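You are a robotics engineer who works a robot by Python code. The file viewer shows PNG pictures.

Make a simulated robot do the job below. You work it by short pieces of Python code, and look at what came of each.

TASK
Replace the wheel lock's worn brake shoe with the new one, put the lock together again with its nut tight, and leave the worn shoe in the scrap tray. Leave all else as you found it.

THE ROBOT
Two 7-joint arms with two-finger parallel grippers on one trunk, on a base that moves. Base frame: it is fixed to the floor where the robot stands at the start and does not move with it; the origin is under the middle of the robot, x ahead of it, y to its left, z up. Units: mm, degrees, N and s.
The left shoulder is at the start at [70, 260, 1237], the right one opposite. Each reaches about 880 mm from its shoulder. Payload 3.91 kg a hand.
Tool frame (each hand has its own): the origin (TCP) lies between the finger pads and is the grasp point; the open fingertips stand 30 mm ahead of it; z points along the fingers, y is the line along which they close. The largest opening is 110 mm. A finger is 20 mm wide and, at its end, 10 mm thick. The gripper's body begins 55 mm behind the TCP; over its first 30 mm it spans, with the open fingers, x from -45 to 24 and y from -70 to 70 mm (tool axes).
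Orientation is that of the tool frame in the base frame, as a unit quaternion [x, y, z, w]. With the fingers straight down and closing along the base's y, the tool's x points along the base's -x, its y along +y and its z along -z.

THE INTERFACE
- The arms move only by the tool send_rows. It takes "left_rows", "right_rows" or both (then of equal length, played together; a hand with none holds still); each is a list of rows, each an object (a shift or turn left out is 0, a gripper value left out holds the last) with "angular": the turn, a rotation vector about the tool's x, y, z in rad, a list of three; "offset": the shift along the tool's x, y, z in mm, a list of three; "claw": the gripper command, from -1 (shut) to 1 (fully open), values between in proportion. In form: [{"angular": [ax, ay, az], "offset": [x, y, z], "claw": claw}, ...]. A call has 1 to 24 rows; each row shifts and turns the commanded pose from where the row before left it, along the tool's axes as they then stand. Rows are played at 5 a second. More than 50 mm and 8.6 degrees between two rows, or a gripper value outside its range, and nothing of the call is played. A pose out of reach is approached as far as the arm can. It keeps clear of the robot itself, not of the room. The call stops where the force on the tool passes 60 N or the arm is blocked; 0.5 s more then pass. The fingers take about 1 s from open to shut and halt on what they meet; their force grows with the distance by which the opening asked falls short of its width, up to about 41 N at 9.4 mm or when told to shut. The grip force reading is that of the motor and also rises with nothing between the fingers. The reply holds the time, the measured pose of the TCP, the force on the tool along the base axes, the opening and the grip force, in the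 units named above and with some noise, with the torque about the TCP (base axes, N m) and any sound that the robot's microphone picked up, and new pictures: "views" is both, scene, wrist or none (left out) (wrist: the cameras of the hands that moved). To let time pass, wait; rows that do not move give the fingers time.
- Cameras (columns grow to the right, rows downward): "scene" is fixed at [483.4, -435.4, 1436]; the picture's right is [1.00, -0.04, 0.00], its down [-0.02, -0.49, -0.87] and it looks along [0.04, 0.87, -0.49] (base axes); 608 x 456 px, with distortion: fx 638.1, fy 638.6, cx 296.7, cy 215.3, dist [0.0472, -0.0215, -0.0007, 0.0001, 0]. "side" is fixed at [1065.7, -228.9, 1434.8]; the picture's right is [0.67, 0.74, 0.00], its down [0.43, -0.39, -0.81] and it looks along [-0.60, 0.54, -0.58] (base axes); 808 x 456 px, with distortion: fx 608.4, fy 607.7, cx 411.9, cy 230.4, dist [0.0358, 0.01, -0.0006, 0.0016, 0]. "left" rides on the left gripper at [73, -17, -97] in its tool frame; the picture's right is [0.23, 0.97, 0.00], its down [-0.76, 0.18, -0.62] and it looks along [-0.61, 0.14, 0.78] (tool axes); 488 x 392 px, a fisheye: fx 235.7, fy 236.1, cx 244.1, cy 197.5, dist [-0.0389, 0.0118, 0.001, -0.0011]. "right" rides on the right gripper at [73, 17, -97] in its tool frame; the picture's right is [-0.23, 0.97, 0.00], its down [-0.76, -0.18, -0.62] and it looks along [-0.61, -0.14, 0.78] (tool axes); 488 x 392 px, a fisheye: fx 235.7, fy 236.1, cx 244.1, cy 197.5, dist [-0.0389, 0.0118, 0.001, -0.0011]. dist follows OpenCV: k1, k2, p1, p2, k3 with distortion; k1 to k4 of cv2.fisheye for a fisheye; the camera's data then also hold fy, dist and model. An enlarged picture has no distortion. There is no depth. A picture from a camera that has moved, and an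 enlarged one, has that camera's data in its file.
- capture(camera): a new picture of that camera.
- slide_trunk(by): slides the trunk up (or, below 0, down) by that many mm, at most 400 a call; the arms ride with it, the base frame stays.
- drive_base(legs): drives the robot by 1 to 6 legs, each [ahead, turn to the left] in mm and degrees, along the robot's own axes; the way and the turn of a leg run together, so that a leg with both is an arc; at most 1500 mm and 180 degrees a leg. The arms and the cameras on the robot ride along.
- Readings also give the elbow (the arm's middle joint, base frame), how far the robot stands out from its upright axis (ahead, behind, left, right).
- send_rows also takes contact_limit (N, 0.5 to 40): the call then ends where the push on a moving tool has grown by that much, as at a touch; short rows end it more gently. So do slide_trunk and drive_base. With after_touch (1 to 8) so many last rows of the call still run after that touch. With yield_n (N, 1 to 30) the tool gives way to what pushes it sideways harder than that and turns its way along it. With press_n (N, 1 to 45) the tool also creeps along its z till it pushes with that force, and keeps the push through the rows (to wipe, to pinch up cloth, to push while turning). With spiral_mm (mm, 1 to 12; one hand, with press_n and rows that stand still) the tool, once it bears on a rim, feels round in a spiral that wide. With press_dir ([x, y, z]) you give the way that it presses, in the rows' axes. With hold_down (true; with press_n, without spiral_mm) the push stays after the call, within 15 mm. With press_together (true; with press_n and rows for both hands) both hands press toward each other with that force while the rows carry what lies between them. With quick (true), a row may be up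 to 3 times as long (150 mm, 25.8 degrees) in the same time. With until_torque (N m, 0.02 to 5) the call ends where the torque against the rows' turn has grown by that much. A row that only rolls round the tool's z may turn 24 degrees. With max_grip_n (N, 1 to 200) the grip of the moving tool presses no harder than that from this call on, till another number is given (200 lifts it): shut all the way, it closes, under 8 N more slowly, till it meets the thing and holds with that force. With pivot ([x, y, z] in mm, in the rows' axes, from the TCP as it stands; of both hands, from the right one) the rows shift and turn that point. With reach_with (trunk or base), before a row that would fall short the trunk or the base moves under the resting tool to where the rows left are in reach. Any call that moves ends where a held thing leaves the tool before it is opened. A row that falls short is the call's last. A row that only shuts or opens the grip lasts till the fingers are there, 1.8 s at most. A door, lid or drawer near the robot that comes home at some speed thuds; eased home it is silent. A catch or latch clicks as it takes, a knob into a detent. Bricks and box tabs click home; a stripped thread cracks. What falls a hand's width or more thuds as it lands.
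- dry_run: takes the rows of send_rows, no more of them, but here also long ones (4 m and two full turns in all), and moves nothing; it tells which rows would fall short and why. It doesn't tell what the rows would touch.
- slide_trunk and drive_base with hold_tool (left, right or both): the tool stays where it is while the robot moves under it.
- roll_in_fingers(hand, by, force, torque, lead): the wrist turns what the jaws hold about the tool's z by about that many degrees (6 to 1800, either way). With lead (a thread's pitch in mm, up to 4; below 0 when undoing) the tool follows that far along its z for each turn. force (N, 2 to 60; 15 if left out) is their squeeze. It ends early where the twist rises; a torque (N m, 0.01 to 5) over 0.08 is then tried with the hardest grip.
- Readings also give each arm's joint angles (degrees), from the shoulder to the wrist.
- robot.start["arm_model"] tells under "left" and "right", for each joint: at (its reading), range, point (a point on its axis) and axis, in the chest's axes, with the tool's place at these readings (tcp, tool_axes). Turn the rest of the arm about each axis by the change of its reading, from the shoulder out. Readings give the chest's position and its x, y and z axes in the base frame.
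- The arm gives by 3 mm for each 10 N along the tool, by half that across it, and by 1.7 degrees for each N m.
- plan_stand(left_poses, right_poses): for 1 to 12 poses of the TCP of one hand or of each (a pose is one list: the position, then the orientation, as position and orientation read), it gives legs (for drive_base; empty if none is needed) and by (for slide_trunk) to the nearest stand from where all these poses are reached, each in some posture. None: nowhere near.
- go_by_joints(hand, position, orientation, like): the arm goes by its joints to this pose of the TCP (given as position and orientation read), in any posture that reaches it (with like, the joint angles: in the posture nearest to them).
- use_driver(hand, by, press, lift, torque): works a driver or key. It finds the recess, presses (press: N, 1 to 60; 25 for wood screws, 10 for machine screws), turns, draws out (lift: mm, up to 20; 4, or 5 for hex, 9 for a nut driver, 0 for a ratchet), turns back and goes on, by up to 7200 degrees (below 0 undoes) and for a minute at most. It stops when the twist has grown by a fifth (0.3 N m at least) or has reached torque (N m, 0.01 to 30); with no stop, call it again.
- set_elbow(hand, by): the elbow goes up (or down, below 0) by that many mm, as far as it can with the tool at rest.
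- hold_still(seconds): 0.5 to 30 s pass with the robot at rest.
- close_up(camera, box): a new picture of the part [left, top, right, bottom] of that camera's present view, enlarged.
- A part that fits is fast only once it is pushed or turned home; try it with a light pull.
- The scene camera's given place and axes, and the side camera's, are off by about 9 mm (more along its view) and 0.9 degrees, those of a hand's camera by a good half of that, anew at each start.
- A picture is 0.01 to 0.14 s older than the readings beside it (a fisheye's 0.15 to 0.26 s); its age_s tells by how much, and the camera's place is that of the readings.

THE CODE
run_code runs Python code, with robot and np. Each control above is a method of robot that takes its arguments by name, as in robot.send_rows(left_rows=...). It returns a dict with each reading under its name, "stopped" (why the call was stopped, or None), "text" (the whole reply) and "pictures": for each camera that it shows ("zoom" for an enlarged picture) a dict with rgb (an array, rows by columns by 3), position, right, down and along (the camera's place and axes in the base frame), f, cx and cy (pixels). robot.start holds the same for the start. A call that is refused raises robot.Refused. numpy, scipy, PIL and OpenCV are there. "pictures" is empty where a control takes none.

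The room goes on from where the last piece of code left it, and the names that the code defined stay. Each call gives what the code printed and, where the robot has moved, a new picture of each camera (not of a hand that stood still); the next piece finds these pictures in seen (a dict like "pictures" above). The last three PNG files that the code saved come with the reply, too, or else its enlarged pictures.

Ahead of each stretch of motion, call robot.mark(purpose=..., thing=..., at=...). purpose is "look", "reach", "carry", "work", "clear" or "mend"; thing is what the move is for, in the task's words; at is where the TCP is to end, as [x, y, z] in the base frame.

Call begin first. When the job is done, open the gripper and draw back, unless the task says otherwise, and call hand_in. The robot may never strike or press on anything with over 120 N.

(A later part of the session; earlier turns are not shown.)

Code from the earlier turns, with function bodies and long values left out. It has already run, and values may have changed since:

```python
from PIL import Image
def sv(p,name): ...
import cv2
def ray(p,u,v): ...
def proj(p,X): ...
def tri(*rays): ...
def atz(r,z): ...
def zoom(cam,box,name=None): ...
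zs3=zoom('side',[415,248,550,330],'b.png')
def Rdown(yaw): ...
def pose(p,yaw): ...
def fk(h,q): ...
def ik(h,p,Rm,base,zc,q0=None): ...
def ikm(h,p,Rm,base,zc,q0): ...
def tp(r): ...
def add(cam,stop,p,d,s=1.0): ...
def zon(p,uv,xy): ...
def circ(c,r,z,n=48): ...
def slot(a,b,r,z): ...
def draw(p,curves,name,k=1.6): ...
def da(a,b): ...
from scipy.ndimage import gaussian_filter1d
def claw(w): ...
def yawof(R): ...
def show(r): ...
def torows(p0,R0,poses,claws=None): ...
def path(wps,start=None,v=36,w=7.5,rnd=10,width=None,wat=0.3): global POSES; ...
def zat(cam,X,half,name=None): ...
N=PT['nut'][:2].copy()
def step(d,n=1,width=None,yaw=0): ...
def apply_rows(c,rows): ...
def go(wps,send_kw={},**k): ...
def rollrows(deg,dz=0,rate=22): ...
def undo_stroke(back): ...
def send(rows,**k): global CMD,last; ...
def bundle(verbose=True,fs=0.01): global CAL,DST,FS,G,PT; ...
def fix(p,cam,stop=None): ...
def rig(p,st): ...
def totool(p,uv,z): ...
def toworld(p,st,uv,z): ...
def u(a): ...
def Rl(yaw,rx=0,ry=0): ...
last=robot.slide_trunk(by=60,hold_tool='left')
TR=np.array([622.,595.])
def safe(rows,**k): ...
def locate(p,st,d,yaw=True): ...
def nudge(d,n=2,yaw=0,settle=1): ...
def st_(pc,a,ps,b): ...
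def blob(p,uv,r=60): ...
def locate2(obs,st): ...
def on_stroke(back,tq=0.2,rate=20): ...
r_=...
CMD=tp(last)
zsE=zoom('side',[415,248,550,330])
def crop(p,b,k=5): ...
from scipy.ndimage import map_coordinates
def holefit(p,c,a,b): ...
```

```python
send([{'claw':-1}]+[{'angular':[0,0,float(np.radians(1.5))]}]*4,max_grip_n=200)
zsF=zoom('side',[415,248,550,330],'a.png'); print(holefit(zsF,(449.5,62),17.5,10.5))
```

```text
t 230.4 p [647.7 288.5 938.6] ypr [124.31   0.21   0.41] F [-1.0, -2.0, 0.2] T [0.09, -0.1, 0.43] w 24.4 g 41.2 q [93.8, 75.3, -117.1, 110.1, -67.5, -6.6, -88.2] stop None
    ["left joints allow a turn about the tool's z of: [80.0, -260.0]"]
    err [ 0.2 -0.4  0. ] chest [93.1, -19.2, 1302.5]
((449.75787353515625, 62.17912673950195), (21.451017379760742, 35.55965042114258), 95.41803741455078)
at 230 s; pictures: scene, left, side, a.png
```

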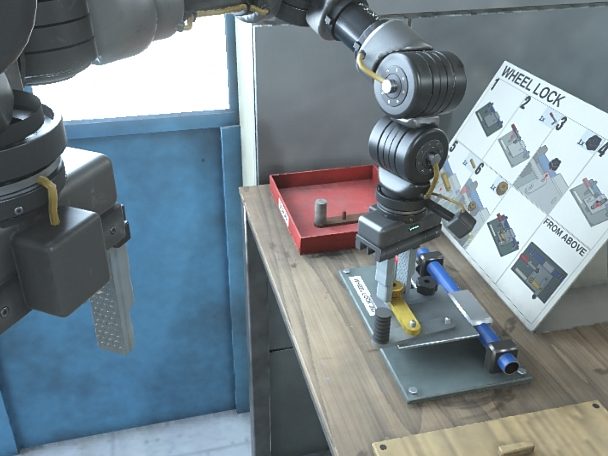

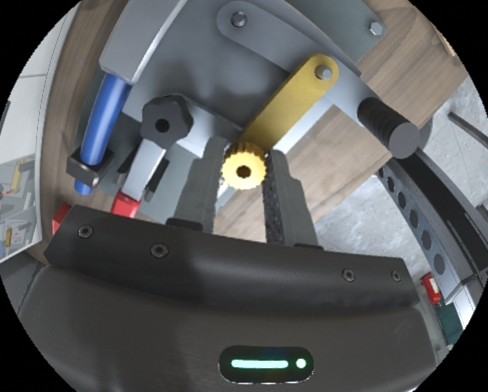

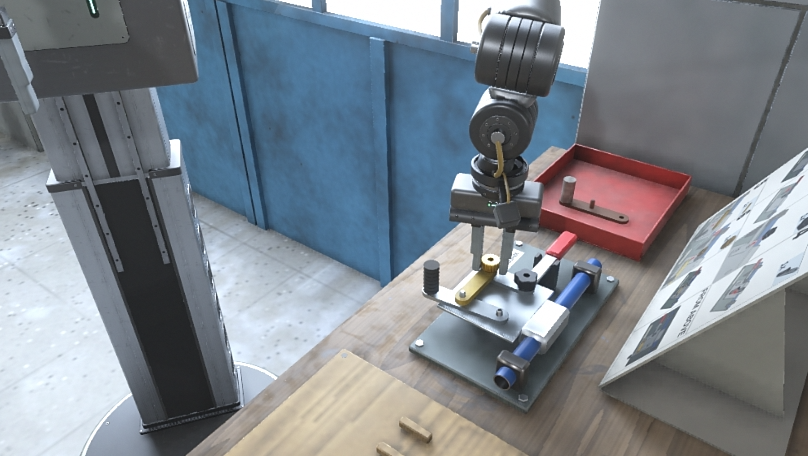

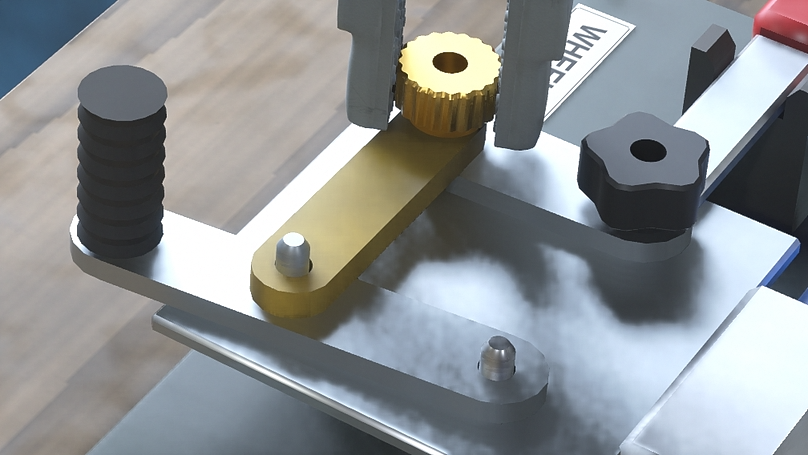

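```python
def phase(p):
    q=fix(p,'side'); c=atz(ray(q,*holefit(p,(449.5,62),17.5,10.5)[0]),924.5)
    t=np.radians(np.arange(-125,20,.25)); out=0
    g=p['rgb'][...,1].astype(float)
    v=np.mean([map_coordinates(g,proj(q,np.c_[c[0]+r_*np.cos(t),c[1]+r_*np.sin(t),np.full(len(t),924.5)]).T[::-1],order=1) for r_ in (11.4,11.7,12,12.3)],0)
    t2=t+np.pi; gb=p['rgb'][...,0].astype(float)
    v2=np.mean([map_coordinates(gb,proj(q,np.c_[c[0]+r_*np.cos(t2),c[1]+r_*np.sin(t2),np.full(len(t),924.5)]).T[::-1],order=1) for r_ in (11.4,11.7,12,12.3)],0)
    w=np.hanning(len(t))
    return [round(float(np.degrees(np.angle(((x-np.average(x,weights=w))*w*np.exp(20j*t)).sum()))/20),1) for x in (v,v2)]
print('first',phase(zs3),'before',phase(zsE),'now',phase(zsF))
Image.fromarray(np.hstack([crop(p_,(385,22,515,150),3) for p_ in (zs3,zsE,zsF)])).save('a.png')
```

```text
first [-6.7, -5.8] before [-5.8, -5.3] now [7.0, 7.8]
at 230 s; pictures: a.png
```

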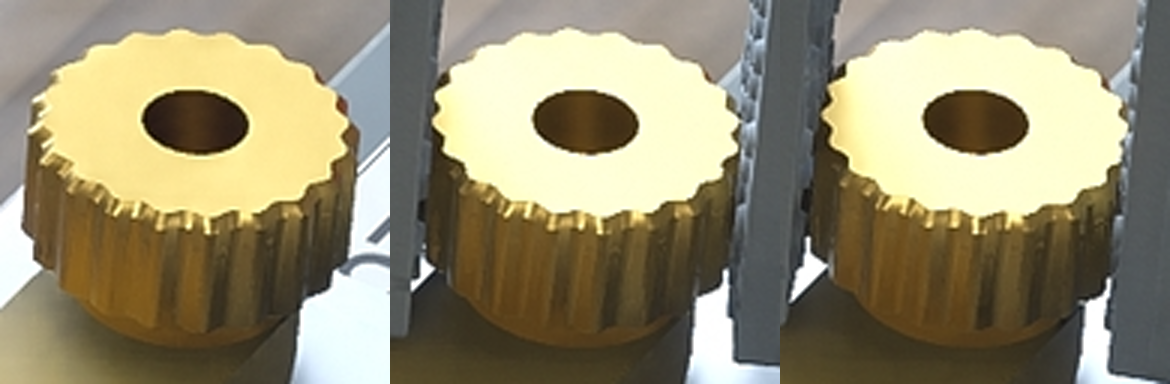

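```python
last=robot.hold_still(seconds=0.5); show(last); print(last['text'][-400:])
```

```text
t 230.9 p [647.7 288.5 938.6] ypr [124.05   0.11   0.46] F [-1.6, -1.1, 1.2] T [0.17, -0.16, 0.28] w 24.4 g 40.9 q [93.8, 75.3, -117.1, 110.1, -67.4, -6.6, -88.4] stop None
ht_gripper_width: 109.8
right_grasp_force: 0.0
right_joint angles: [118.0, 4.9, -79.2, 130.9, -80.0, 29.2, -138.6]
right_elbow: [352.7, -425.3, 1485.3]
trunk travel left (down, up): [-814.0, 126.0]
robot x, y, heading: [94.2, -24.4, -24.3]
stands out: [486.0, 284.0, 693.0, 339.0]
chest position: [93.2, -19.3, 1302.5]
chest axes: [[0.9112, -0.412, 0.0], [0.412, 0.9112, 0.0001], [0.0, -0.0001, 1.0]]
at 231 s; pictures: scene, side
```

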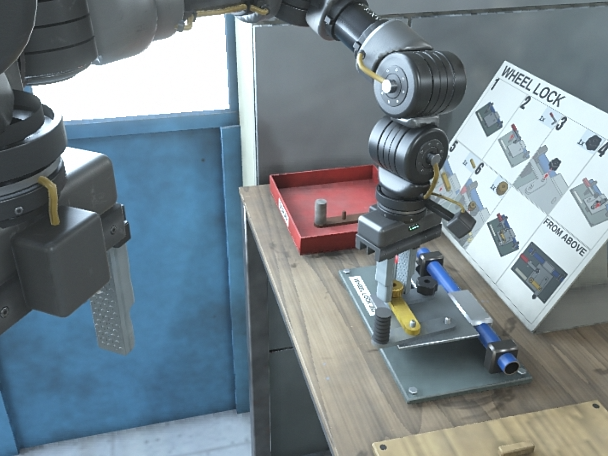

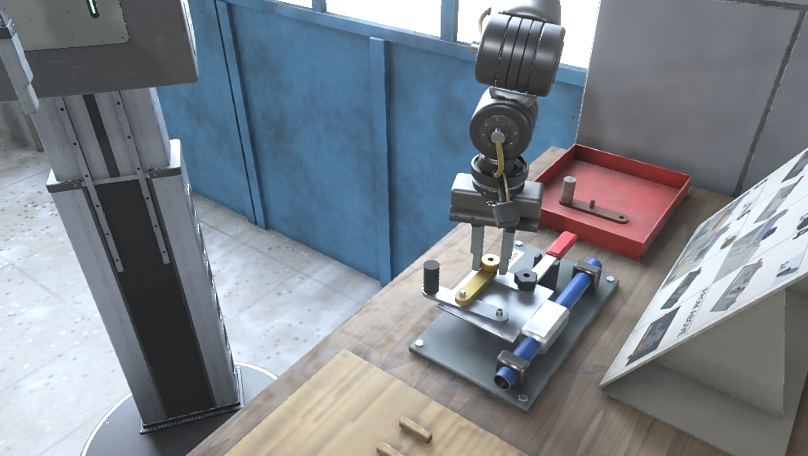

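```python
rows=path([([*CMD[0][:2],995],CMD[1]),([625,235,1060],CMD[1])],start=CMD,width=110,wat=0.45)
t=robot.dry_run(left_rows=rows)['text']; print(t)
if not t.startswith('every'):
    rows=path([([*CMD[0][:2],995],CMD[1]),([660,200,1060],CMD[1])],start=CMD,width=110,wat=0.45)
robot.mark(purpose='clear',thing='nut',at=[float(x) for x in POSES[-1][0]])
safe([{'claw':claw(36)}]+rows)
zcG=zoom('scene',[330,225,550,410],'a.png'); zsG=zoom('side',[415,248,550,330],'b.png'); zat('side',[*TR,870],70,'c.png')
print(holefit(zs3,(449.5,62),17.5,10.5),holefit(zsG,(449.5,62),17.5,10.5),phase(zs3),phase(zsG))
```

```text
every row is in reach
t 233.2 p [ 625.8  234.3 1060.7] ypr [123.54   0.01   0.51] F [1.0, 0.3, 0.1] T [0.02, -0.02, 0.01] w 110.3 g 0.1 q [120.3, 70.4, -124.0, 125.3, -80.0, 5.3, -69.7] stop None
    ["left joints allow a turn about the tool's z of: [100.0, -240.0]"]
    err [ 0.8 -0.7  0.7] chest [93.3, -19.4, 1302.6]
((449.6622619628906, 62.290855407714844), (21.438440322875977, 35.543697357177734), 95.68324279785156) ((449.7542419433594, 62.18110656738281), (21.36233901977539, 35.50605010986328), 95.56086730957031) [-6.7, -5.8] [6.9, 7.5]
at 233 s; pictures: scene, left, side, a.png, b.png, c.png
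```

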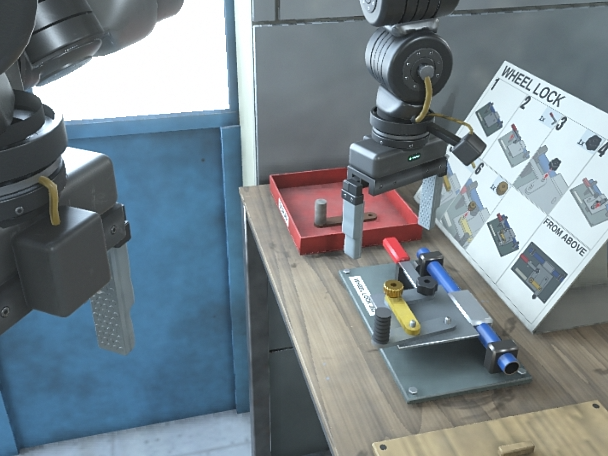

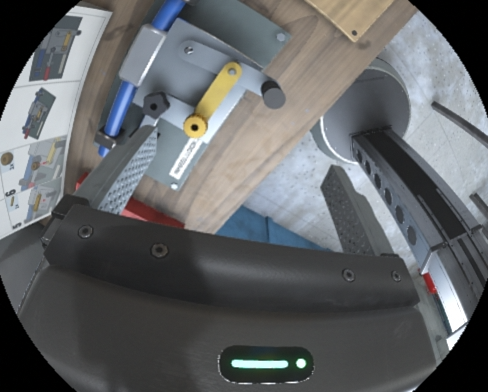

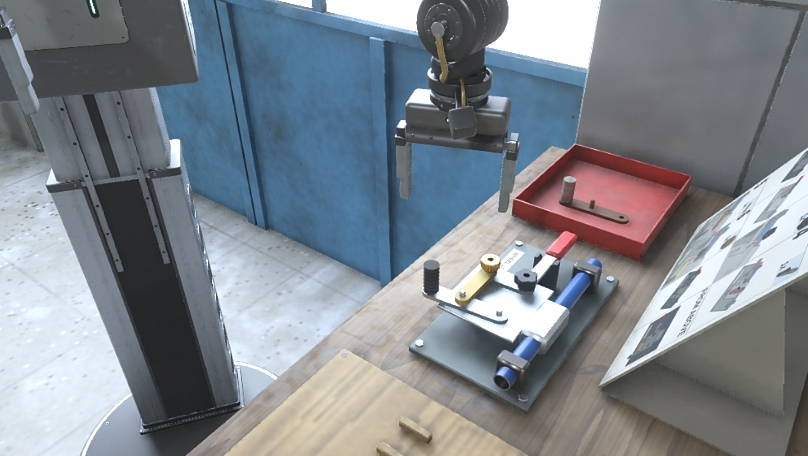

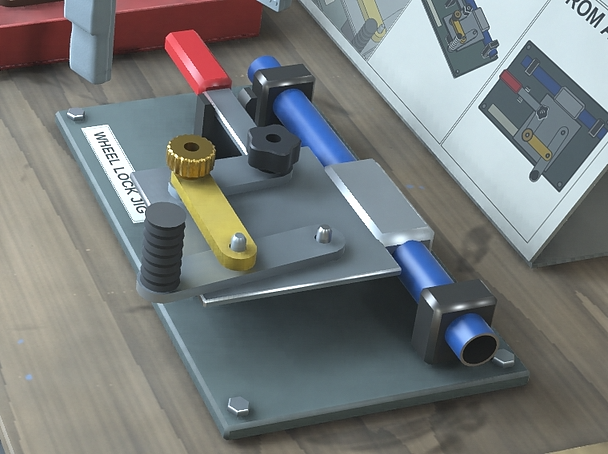

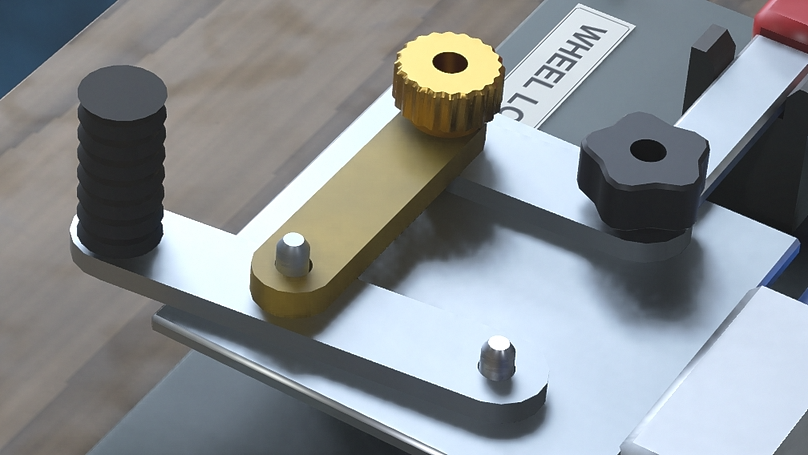

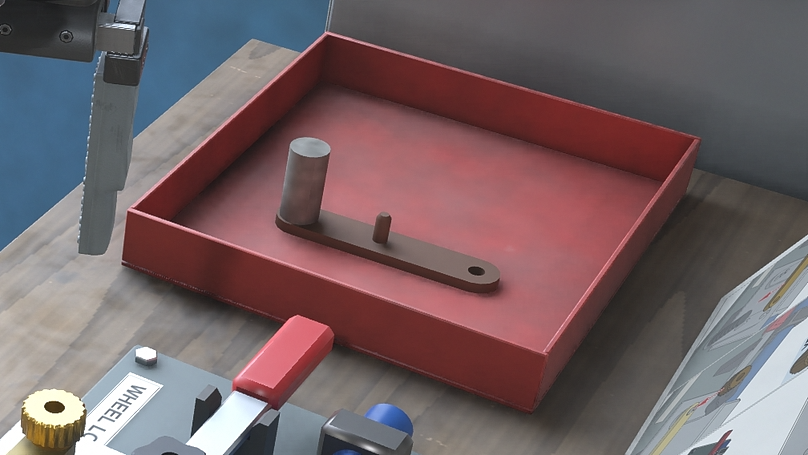

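Request:
hand_in()

```text
Handed in.
```

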